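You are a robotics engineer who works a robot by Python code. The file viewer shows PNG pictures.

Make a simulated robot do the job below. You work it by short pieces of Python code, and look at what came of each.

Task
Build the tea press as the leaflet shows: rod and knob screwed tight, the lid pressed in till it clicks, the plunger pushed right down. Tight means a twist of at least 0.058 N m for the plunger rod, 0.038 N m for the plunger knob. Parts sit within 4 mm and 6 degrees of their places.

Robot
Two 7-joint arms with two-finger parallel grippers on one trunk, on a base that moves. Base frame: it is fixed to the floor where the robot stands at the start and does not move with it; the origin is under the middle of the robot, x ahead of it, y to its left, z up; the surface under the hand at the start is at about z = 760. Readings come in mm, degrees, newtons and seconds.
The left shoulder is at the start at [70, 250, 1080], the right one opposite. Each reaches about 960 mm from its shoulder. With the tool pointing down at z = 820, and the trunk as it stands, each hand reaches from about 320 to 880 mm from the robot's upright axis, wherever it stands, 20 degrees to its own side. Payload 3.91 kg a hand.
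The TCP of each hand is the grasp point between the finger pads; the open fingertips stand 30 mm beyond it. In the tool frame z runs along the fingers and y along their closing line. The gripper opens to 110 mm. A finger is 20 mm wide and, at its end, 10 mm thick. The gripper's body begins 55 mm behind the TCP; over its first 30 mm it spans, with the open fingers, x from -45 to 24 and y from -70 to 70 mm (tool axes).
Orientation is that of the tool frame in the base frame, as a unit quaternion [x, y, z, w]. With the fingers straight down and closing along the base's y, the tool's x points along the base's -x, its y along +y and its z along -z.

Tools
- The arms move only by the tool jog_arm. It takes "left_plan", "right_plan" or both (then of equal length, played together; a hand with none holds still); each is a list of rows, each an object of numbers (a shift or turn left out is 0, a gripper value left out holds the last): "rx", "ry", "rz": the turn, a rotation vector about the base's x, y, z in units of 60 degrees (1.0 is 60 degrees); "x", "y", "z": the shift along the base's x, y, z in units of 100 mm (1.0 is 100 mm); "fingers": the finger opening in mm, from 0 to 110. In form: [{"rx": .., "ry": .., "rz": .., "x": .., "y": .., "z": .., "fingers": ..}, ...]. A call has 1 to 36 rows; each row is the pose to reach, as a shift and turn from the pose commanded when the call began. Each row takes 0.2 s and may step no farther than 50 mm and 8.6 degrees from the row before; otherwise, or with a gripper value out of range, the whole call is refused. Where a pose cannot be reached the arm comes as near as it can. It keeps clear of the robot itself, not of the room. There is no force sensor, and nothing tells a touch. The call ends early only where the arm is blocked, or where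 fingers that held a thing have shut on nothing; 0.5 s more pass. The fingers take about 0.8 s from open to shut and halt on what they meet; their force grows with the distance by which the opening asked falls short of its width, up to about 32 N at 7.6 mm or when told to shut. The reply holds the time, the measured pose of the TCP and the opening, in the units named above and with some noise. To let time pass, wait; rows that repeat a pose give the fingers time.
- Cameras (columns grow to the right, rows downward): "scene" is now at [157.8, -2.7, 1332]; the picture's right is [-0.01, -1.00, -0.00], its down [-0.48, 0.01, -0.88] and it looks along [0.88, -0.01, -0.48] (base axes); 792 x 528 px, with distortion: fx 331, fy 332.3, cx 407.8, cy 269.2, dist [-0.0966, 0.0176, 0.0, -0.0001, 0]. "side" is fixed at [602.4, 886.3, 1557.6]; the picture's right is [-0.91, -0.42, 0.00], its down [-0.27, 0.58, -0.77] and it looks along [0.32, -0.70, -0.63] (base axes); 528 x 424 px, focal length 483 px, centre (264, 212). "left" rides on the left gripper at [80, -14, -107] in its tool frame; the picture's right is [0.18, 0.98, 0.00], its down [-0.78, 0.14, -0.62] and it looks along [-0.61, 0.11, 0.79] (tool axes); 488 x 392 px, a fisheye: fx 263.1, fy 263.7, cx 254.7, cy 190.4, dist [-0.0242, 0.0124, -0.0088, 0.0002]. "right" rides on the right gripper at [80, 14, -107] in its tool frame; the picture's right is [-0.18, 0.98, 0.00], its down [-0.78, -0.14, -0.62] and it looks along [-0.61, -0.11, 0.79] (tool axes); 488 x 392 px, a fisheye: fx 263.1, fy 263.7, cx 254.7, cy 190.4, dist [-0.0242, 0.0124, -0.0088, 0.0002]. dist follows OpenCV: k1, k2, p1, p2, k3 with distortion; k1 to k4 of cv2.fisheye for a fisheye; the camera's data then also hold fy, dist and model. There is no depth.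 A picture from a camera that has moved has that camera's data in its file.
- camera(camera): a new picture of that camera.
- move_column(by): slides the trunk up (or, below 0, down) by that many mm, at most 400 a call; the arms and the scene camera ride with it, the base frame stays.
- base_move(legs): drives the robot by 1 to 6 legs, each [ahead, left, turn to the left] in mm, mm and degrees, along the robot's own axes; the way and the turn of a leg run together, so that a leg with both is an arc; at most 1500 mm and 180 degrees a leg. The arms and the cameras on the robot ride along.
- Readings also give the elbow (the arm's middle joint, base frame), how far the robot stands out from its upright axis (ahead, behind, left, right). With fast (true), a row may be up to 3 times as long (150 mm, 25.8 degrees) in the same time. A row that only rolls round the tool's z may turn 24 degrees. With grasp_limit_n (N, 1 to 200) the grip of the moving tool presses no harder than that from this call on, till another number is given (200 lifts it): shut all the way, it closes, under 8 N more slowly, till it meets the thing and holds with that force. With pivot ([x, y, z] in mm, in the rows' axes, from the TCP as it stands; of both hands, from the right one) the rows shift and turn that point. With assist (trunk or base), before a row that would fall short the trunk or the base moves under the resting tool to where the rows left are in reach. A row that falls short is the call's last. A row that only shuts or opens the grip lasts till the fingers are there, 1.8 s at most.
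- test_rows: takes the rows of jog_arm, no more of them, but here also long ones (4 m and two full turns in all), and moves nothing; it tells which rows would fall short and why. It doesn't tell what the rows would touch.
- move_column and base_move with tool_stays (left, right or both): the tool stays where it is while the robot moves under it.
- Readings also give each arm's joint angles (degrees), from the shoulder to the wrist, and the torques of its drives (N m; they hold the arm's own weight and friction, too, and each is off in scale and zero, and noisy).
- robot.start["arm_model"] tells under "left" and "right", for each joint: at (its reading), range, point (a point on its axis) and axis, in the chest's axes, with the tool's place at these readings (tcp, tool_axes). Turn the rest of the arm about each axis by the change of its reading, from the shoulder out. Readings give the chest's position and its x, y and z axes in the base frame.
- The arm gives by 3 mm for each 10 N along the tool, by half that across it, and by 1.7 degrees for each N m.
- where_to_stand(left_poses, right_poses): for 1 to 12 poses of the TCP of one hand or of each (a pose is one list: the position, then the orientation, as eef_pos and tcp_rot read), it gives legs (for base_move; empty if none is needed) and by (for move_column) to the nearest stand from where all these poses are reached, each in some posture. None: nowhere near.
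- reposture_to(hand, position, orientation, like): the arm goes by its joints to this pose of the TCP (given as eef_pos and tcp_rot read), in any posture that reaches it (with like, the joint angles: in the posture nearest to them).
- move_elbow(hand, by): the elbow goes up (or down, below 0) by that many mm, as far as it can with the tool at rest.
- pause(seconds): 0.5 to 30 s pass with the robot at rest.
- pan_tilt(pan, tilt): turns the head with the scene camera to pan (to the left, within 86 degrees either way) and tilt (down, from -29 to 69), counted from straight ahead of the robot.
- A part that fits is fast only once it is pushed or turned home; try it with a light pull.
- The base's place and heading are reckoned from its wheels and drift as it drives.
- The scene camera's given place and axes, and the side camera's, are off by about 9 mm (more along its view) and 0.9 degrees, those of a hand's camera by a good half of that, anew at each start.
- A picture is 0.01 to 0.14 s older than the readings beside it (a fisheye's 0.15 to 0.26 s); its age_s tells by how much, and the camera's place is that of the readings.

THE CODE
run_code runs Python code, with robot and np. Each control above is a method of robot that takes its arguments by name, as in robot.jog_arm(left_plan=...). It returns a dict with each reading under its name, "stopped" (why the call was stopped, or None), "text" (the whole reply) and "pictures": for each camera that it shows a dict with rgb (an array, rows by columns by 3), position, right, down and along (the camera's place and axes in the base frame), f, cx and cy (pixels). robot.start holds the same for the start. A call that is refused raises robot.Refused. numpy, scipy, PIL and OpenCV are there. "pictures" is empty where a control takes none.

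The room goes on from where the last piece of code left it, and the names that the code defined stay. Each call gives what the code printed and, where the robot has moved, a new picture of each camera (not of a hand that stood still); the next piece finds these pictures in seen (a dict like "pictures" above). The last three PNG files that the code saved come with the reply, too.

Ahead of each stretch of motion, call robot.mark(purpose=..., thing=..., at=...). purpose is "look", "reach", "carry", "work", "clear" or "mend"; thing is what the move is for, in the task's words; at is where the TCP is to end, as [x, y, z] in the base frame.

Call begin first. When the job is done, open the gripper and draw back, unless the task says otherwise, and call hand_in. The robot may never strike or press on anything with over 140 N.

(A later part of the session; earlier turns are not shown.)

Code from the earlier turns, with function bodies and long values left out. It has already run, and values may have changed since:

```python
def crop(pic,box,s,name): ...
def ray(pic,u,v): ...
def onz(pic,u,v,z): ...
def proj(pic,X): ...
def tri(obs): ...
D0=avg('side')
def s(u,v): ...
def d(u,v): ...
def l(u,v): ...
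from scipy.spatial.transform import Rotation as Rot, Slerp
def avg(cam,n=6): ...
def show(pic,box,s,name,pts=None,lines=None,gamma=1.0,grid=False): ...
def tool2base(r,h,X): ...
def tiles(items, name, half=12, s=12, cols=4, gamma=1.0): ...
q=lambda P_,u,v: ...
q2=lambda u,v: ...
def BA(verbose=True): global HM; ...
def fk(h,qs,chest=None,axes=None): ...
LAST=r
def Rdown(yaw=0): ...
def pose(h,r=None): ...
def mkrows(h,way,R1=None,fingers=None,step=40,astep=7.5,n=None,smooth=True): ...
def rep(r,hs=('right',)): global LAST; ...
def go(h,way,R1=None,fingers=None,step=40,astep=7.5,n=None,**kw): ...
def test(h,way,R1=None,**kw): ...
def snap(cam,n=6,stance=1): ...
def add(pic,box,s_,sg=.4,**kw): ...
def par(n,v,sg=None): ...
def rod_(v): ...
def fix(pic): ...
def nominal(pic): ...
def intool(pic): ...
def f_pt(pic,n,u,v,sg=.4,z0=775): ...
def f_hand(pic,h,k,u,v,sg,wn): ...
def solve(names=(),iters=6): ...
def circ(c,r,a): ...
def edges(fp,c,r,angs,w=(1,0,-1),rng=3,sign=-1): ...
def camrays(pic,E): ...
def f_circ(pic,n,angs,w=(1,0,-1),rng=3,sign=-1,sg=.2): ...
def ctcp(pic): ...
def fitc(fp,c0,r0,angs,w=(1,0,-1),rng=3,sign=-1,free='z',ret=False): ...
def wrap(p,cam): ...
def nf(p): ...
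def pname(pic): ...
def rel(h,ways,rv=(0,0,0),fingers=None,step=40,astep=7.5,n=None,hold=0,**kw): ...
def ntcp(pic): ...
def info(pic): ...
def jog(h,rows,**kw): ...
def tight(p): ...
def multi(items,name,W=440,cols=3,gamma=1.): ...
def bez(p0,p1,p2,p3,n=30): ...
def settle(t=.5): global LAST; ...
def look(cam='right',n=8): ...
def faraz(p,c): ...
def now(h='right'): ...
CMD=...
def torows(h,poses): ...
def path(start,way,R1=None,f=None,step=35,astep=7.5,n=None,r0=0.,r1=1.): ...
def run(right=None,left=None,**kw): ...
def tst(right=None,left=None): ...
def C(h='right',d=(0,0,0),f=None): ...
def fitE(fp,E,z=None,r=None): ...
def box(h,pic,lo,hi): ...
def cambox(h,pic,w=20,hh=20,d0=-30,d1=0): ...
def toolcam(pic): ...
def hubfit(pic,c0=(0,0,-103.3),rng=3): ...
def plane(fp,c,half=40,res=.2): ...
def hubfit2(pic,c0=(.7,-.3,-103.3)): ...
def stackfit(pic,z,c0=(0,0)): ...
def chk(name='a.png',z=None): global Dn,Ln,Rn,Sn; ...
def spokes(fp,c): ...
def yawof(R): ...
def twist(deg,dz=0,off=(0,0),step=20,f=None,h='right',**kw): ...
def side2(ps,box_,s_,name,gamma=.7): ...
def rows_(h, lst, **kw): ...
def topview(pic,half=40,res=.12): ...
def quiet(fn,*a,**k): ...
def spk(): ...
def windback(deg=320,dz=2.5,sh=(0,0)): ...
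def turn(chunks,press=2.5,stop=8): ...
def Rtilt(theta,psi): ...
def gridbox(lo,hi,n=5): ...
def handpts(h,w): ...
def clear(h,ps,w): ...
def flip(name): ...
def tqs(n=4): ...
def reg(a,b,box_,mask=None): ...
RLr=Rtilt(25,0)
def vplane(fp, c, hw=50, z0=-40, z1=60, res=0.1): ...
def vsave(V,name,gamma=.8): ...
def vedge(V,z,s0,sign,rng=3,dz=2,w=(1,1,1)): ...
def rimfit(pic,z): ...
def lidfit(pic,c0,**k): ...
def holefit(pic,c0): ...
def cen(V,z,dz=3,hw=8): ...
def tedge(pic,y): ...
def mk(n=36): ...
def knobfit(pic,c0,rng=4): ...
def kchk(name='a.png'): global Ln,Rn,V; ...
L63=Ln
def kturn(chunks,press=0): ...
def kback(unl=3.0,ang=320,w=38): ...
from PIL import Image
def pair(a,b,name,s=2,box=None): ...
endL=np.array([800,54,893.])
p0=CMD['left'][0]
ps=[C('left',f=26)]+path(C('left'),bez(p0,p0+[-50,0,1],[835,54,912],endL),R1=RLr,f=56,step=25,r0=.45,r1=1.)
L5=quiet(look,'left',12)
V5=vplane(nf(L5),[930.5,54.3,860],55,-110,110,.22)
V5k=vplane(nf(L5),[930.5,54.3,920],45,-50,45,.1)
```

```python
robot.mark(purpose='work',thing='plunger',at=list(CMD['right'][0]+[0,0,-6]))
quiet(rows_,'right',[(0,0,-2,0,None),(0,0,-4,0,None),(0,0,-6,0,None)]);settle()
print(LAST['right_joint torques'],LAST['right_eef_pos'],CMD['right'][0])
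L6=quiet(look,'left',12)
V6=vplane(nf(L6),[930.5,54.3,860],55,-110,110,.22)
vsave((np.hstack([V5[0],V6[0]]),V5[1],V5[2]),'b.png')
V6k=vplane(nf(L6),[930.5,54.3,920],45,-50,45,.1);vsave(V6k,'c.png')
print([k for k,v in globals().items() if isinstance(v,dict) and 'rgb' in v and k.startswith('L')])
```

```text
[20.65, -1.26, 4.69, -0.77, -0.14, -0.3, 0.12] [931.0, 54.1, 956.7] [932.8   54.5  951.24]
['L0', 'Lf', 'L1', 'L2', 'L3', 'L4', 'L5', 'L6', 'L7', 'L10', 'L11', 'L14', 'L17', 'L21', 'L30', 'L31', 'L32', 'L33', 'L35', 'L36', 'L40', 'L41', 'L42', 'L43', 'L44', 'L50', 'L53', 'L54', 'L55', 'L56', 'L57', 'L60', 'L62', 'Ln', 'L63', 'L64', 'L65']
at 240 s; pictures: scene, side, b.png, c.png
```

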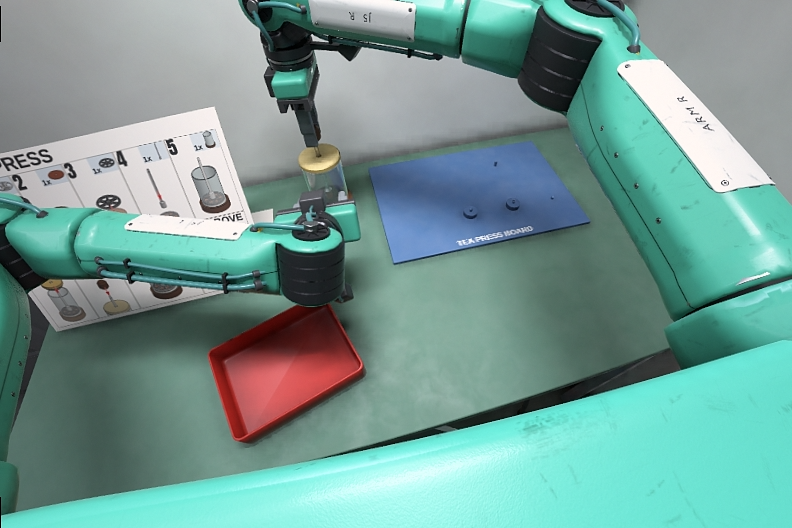

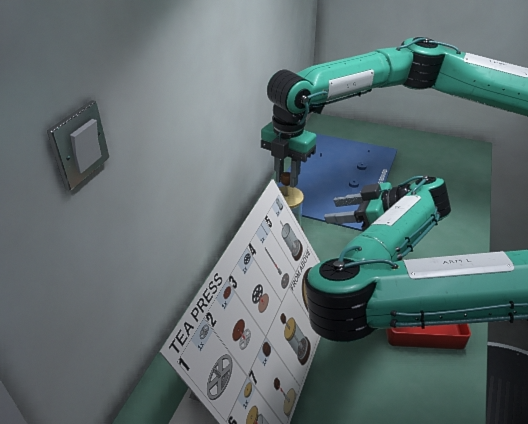

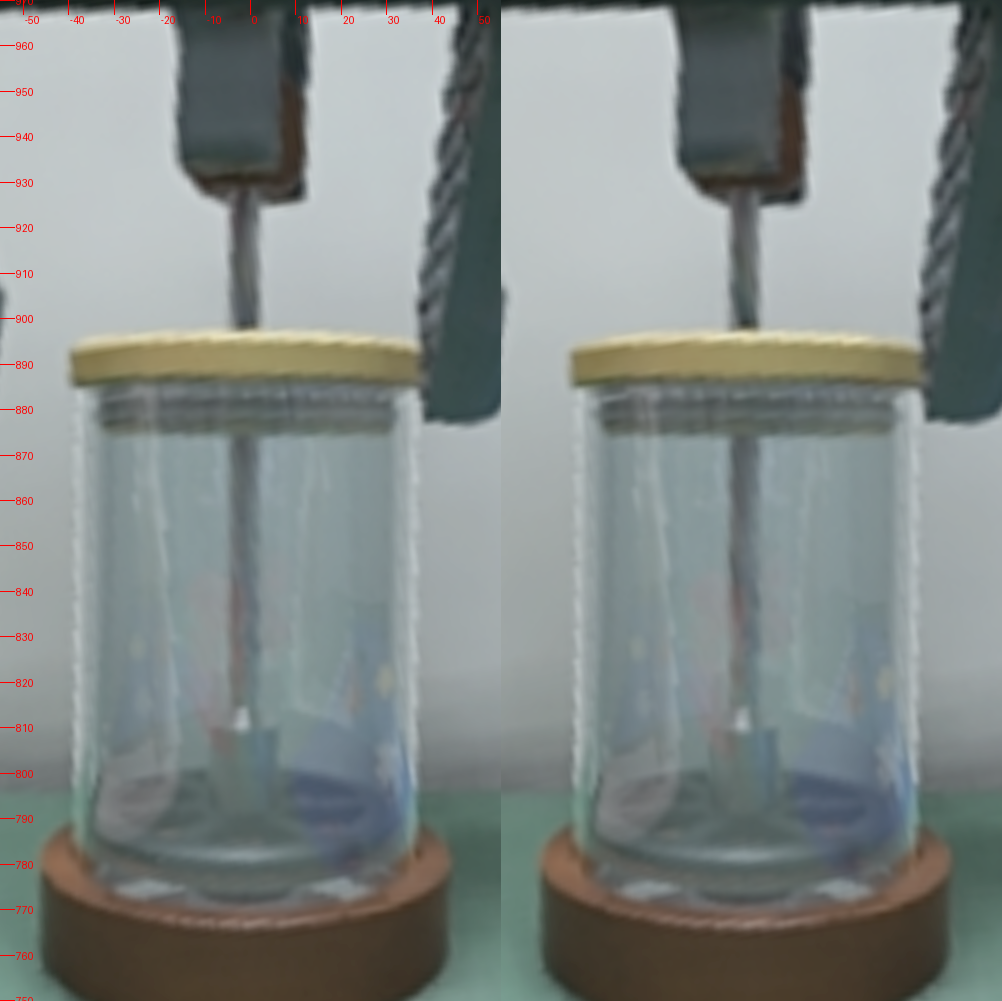

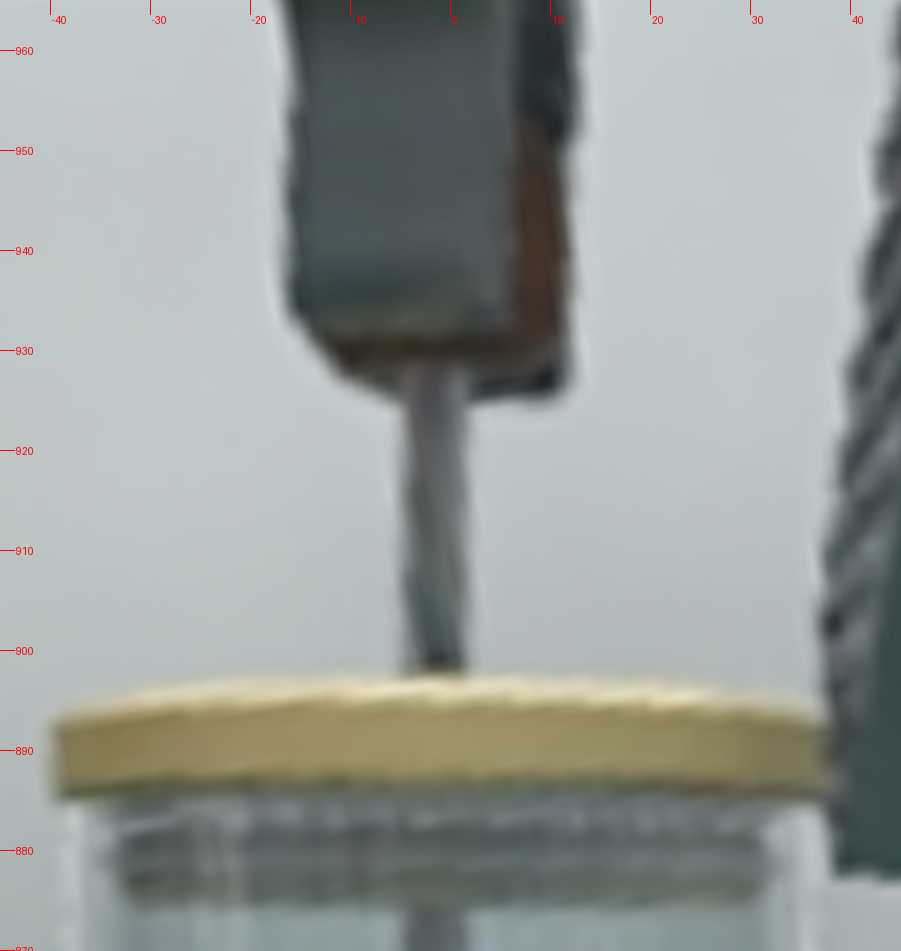

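```python
for k in ['L50','L53','L54','L55','L56','L57','L60','L62','L63','L64','L65','L6']:
    print(k,np.round(globals()[k]['position'],1))
Vs=[vplane(nf(globals()[k]),[930.5,54.3,860],45,-105,105,.25) for k in ['L57','L60','L63','L6']]
vsave((np.hstack([v[0] for v in Vs]),Vs[0][1],Vs[0][2]),'a.png')
Vs=[vplane(nf(globals()[k]),[930.5,54.3,920],18,-35,40,.1) for k in ['L57','L60','L63','L6']]
vsave((np.hstack([v[0] for v in Vs]),Vs[0][1],Vs[0][2]),'b.png')
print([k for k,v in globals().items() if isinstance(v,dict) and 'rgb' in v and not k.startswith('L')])
```

```text
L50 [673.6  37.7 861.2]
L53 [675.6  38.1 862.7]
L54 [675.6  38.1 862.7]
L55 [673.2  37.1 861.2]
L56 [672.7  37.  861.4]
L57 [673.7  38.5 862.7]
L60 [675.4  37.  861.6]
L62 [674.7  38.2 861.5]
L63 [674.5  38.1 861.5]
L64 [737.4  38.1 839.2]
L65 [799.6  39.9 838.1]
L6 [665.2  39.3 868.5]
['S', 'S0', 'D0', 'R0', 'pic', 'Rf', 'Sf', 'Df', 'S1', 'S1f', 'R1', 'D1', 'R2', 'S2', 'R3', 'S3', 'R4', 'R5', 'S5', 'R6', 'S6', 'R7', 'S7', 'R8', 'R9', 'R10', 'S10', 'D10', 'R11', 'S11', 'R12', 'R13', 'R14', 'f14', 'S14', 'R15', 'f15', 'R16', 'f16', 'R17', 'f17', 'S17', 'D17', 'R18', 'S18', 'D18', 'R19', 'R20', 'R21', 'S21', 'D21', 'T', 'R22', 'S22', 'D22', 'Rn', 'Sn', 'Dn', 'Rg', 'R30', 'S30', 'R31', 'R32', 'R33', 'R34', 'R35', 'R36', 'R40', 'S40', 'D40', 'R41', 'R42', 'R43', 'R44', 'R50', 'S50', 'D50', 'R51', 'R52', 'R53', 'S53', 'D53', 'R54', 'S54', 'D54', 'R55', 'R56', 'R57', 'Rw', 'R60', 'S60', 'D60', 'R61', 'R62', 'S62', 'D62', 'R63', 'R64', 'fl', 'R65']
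at 240 s; pictures: a.png, b.png
```

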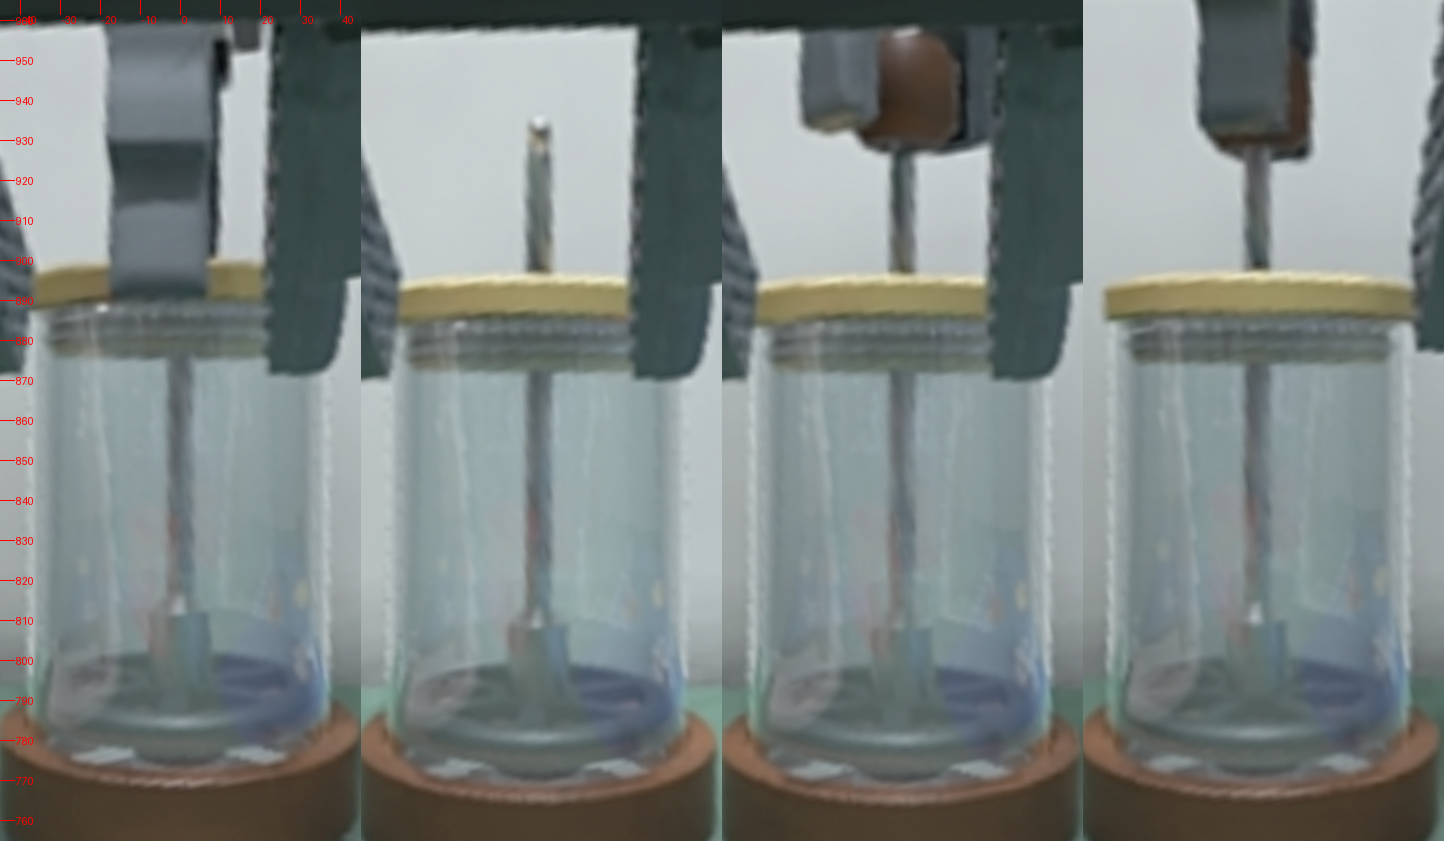

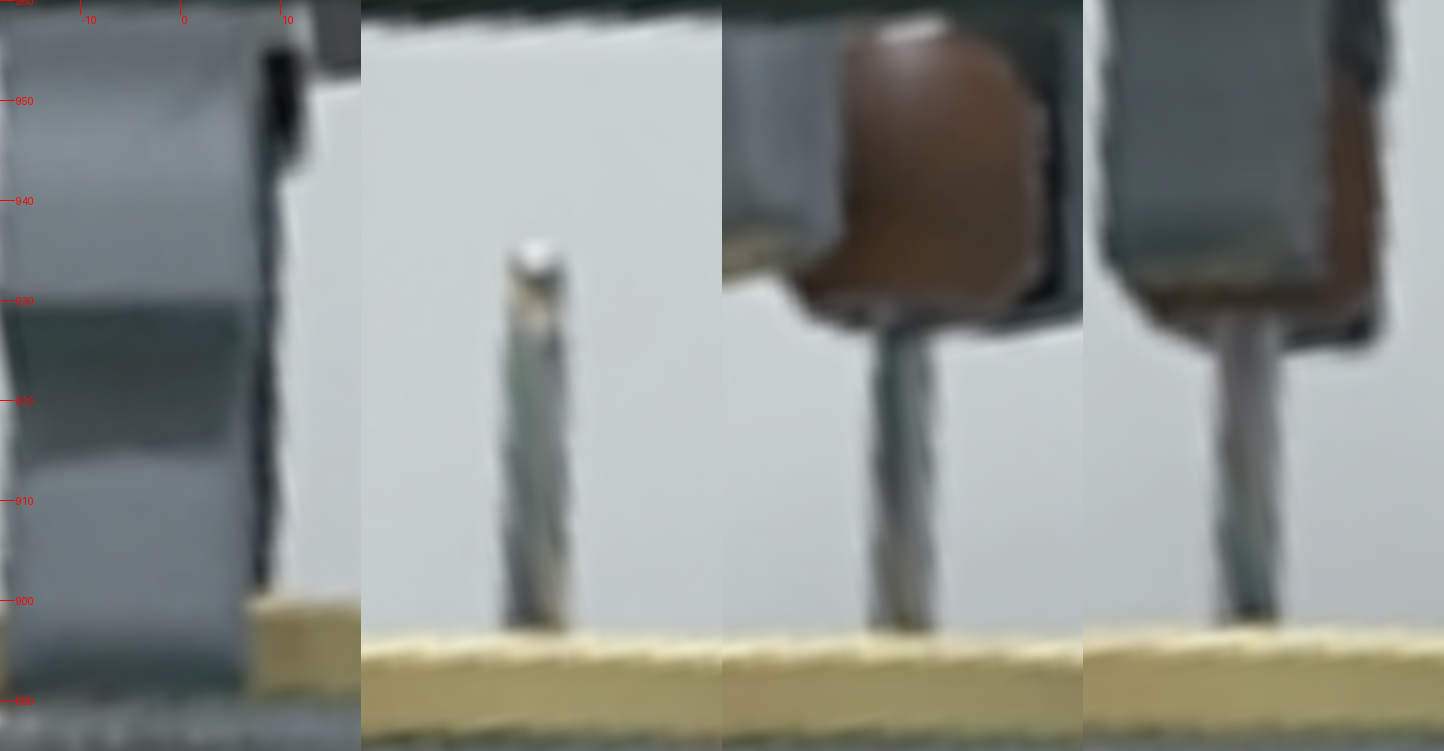

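```python
s0=C('right',(0,0,6))
endR=np.array([880,-50,1030.])
ps=[C('right',(0,0,6)),C('right',(0,0,6),50)]+path(s0,bez(s0[0],s0[0]+[0,0,70],[925,30,1030],endR),R1=Rot.from_euler('z',0,degrees=True)*CMD['right'][1],f=None,step=28)
for p in ps: print(np.round(p[0],1),p[2])
tst(ps,None)
print([j['range'] for j in robot.start['arm_model']['right']['joints']] if 'joints' in robot.start['arm_model']['right'] else robot.start['arm_model']['right'])
```

```text
[932.8  54.5 957.2] None
[932.8  54.5 957.2] 50
[932.7  54.1 971. ] None
[930.9  49.5 998. ] None
[ 924.    33.9 1018.9] None
[ 912.6   10.4 1027.1] None
[ 899.9  -13.8 1029.4] None
[ 886.7  -38.  1030. ] None
[ 880.  -50. 1030.] None
every row is in reach
{'at': [97.28, 61.56, -65.26, 118.12, -71.03, 115.2, -118.41], 'range': [[-66.0, 170.0], [-23.0, 147.0], [-147.0, 147.0], [2.0, 144.0], [-164.0, 164.0], [-115.0, 115.0], [-172.0, 172.0]], 'point': [[65.6, -173.4, 0.8], [65.6, -249.0, 0.8], [122.3, -354.5, 8.4], [269.2, -592.1, 36.4], [335.1, -509.2, 93.1], [442.6, -308.8, 200.8], [443.0, -308.9, 145.8]], 'axis': [[0.0, -1.0, 0.0009], [0.1308, -0.0009, -0.9914], [0.4722, -0.8793, 0.0631], [-0.4836, -0.1985, 0.8525], [0.4274, 0.7963, 0.428], [-0.8796, 0.4758, -0.0068], [0.0072, -0.0011, -1.0]], 'slides': [False, False, False, False, False, False, False], 'tcp': [444.0, -309.0, 10.8], 'tool_axes': [[-1.0, -0.0001, -0.0072], [0.0, 1.0, -0.0011], [0.0072, -0.0011, -1.0]]}
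at 240 s; pictures: scene, side
```

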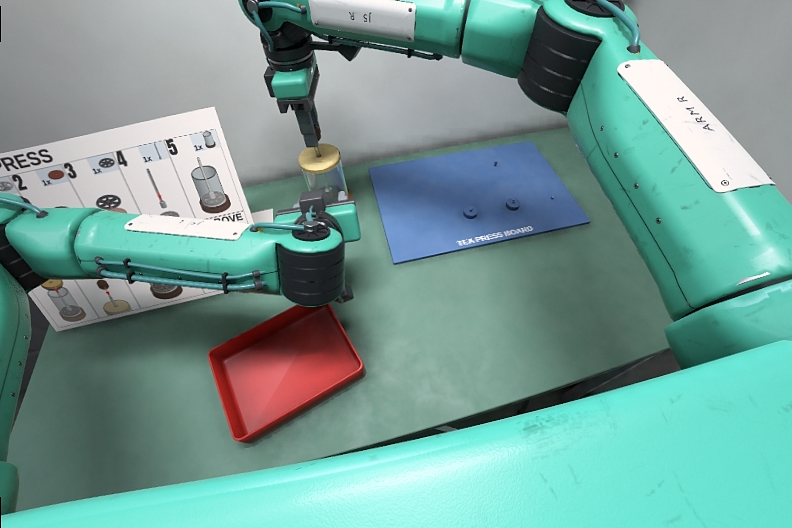

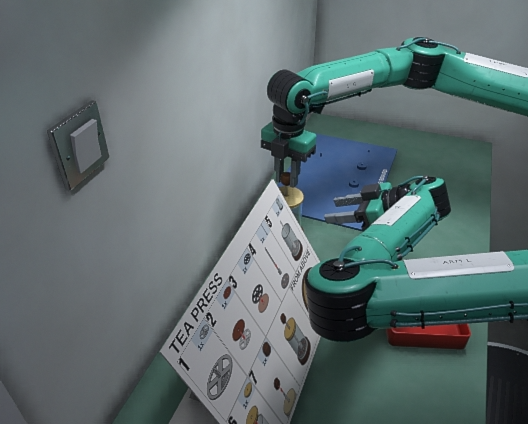

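```python
s0=C('right',(0,0,5))
ps=[C('right',(0,0,5)),C('right',(0,0,5),50)]+path(s0,bez(s0[0],s0[0]+[0,0,70],[925,30,1030],endR),f=None,step=28)
robot.mark(purpose='clear',thing='plunger knob',at=list(endR))
quiet(lambda: run(right=ps)); print(LAST['stopped']); settle()
print(LAST['right_eef_pos'],LAST['right_gripper_width'],LAST['left_eef_pos'],LAST['left_gripper_width'])
L7=quiet(look,'left',14);R7=quiet(look)
Vs=[vplane(nf(k),[930.5,54.3,860],50,-110,110,.22) for k in [L63,L6,L7]]
vsave((np.hstack([v[0] for v in Vs]),Vs[0][1],Vs[0][2]),'a.png')
Sfin=snap('scene',4);Dfin=snap('side',4)
pair(D0,Dfin,'b.png',1.5)
```

```text
None
[880.3, -50.9, 1031.7] 50.5 [798.0, 52.5, 894.3] 55.8
at 243 s; pictures: scene, right, side, a.png, b.png
```

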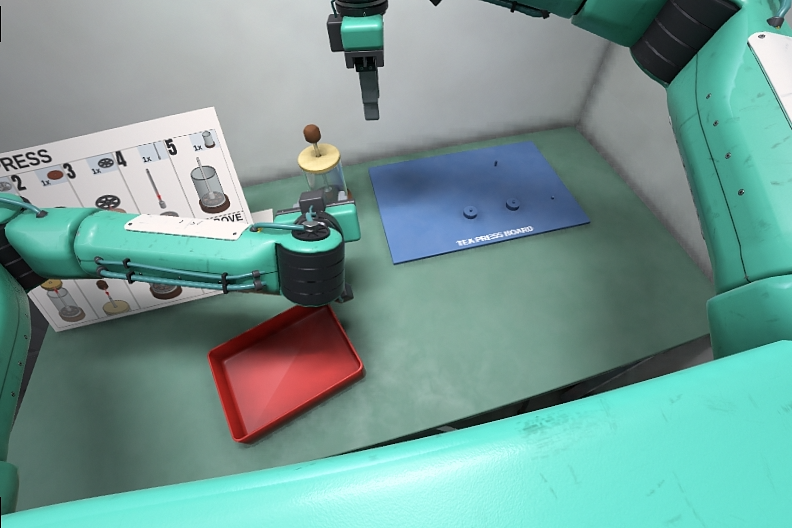

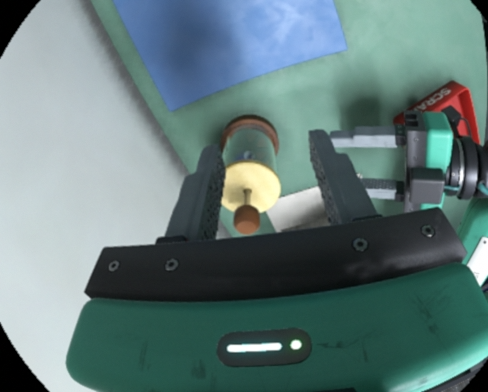

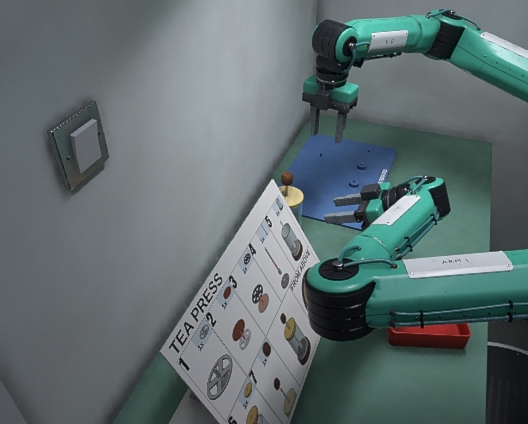

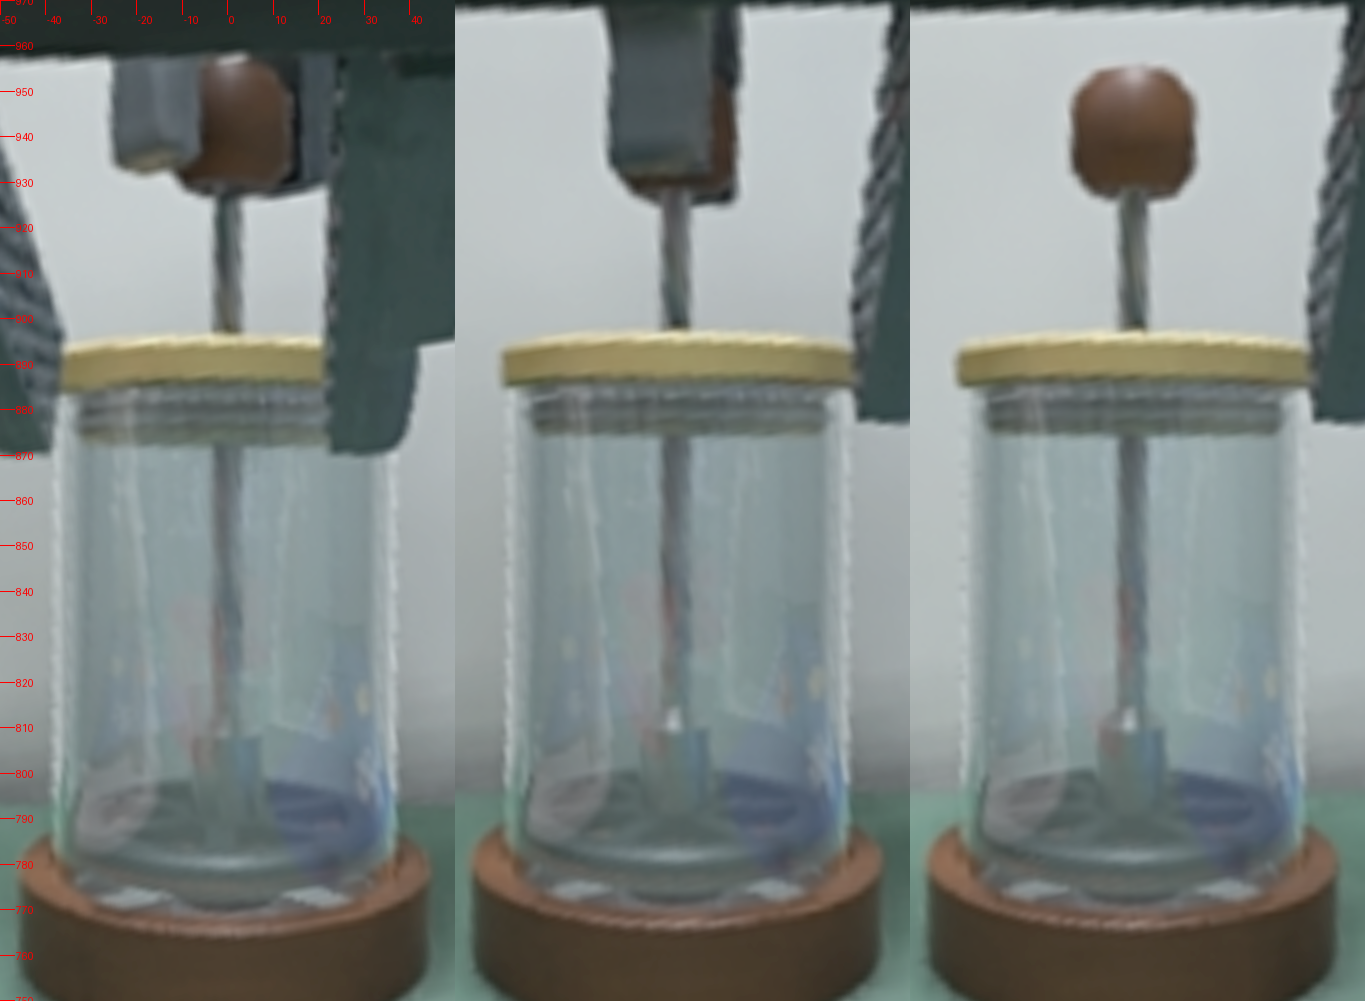

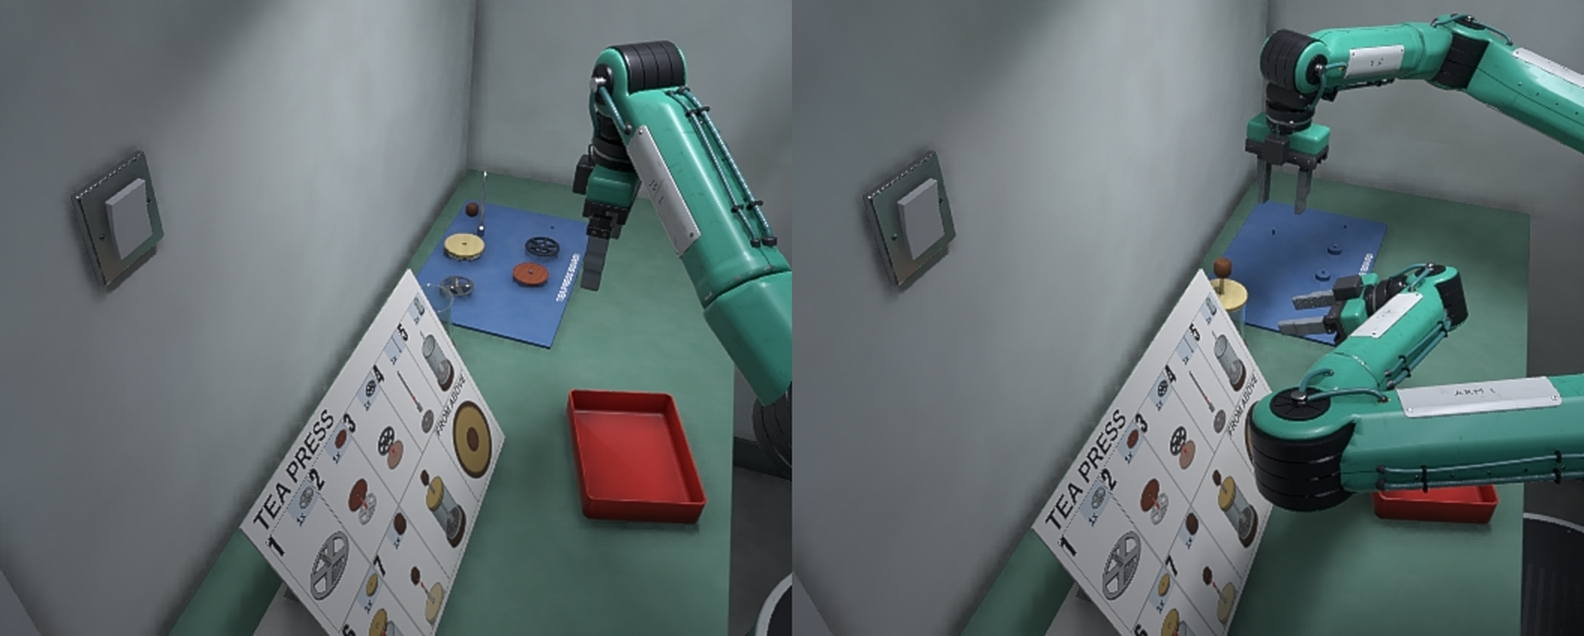

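```python
for k,nm in (('S0','a.png'),('S1','b.png')):
    A=np.clip(globals()[k]['rgb'],0,255).astype(np.uint8)
    Image.fromarray(A[60:460,0:450]).resize((1350,1200),Image.LANCZOS).save(nm)
```

```text
at 243 s; pictures: a.png, b.png
```

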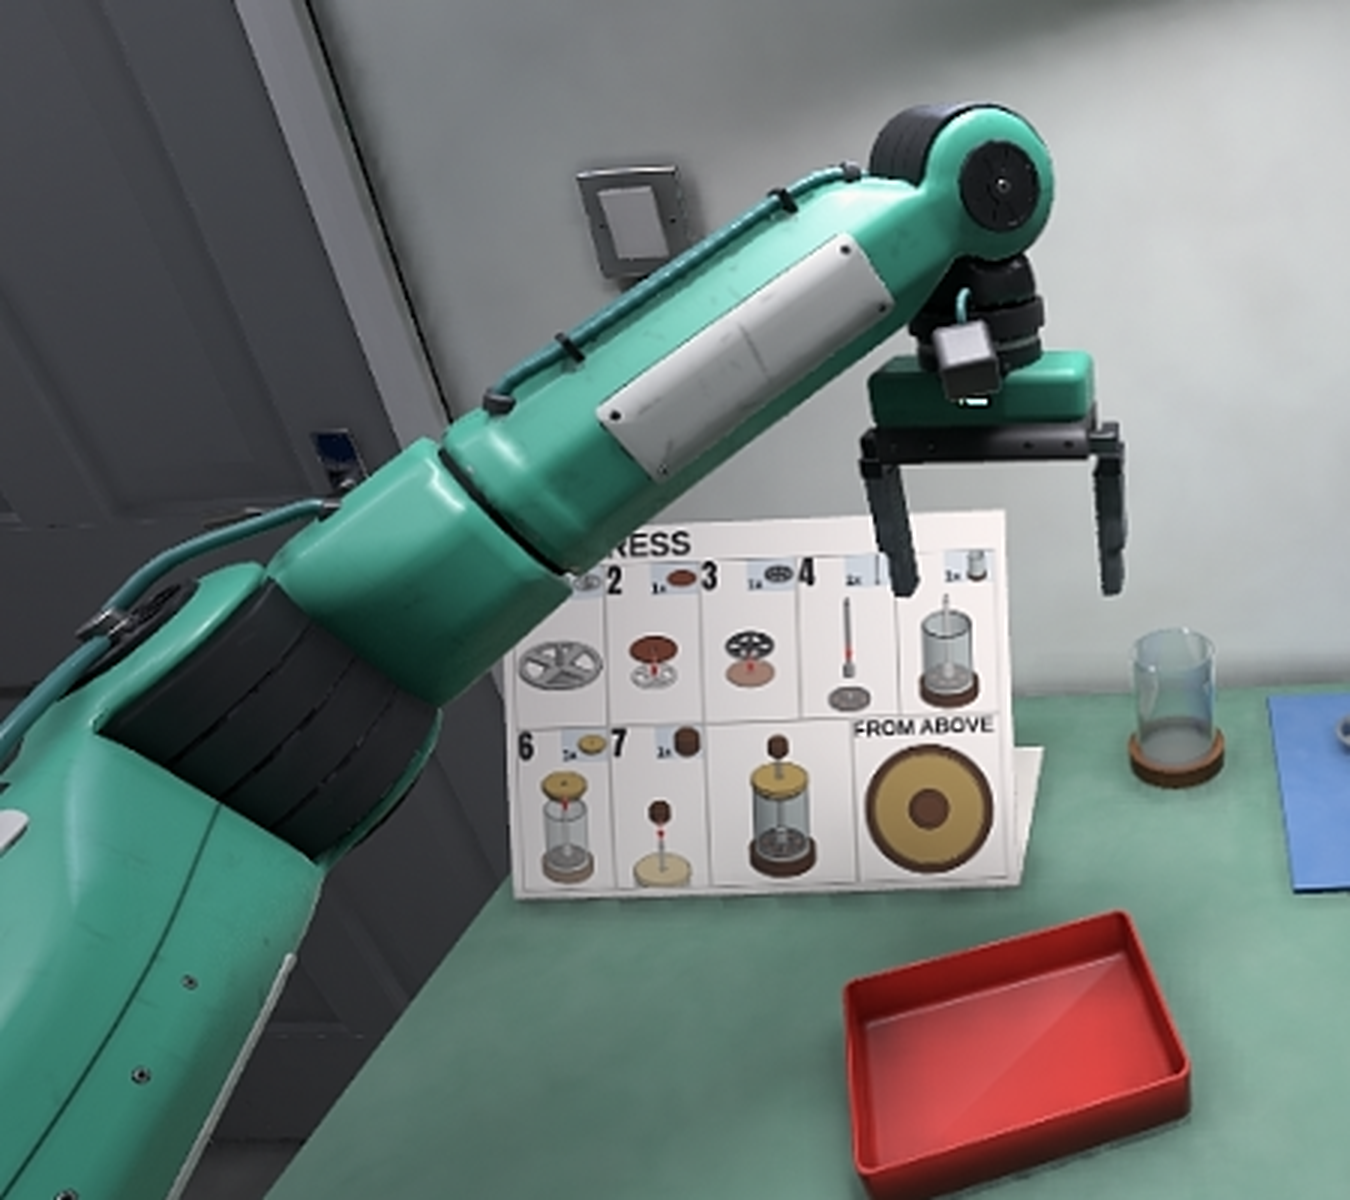

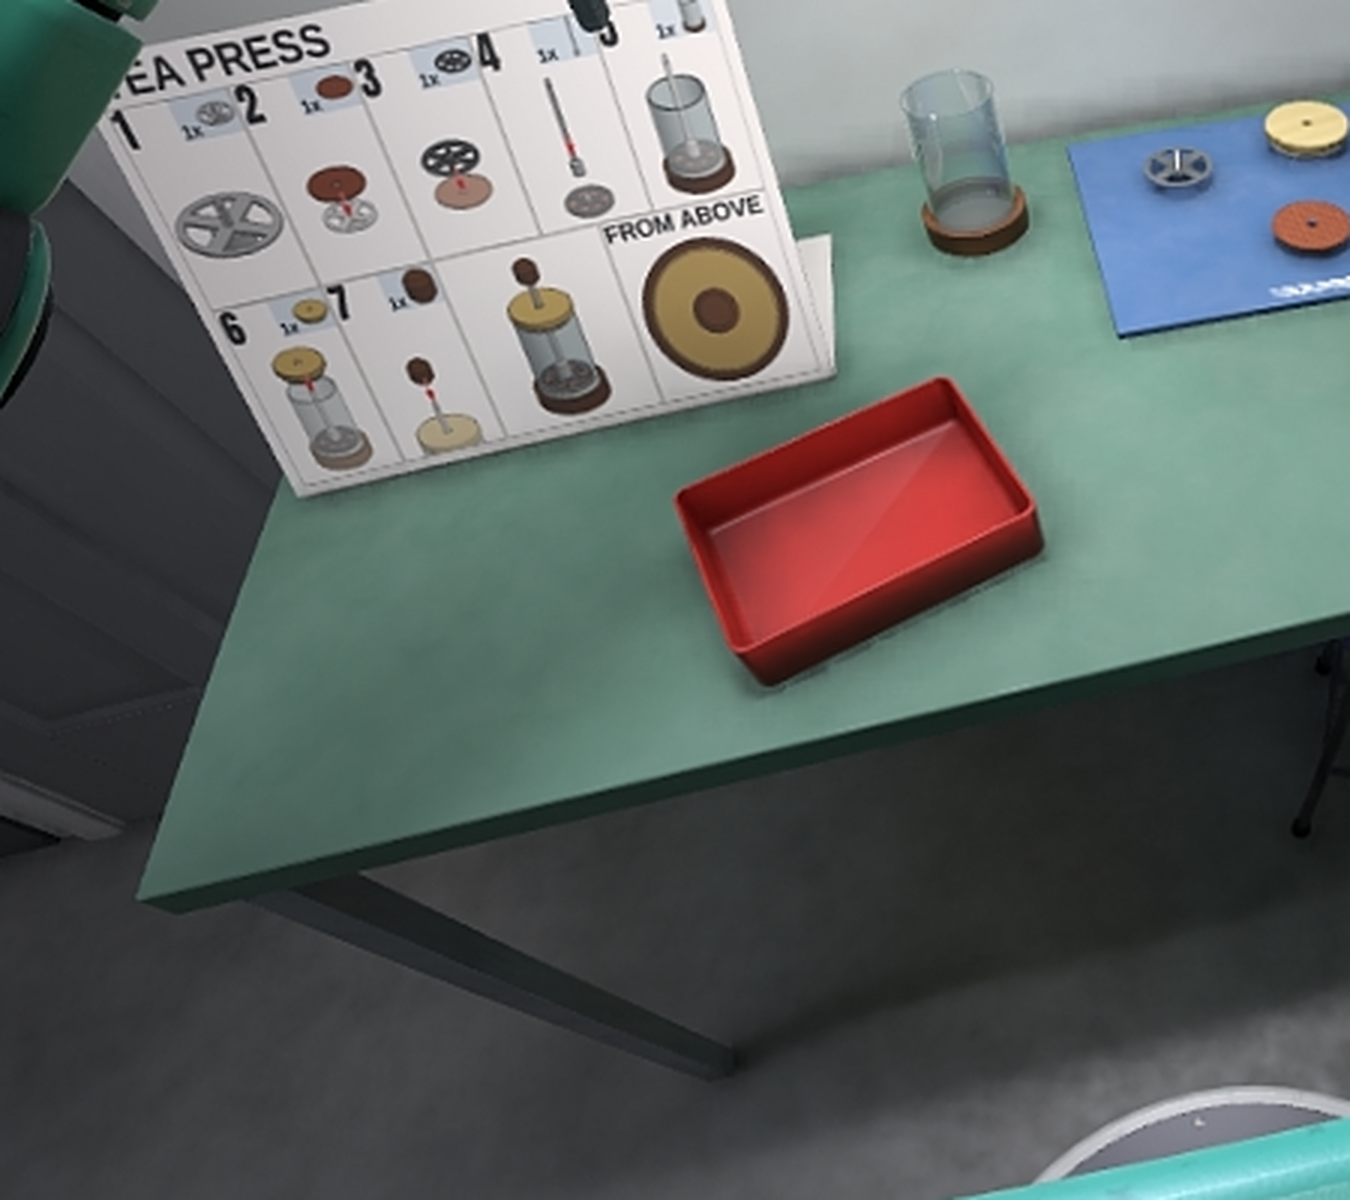

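Request:
hand_in()

```text
Handed in.
```

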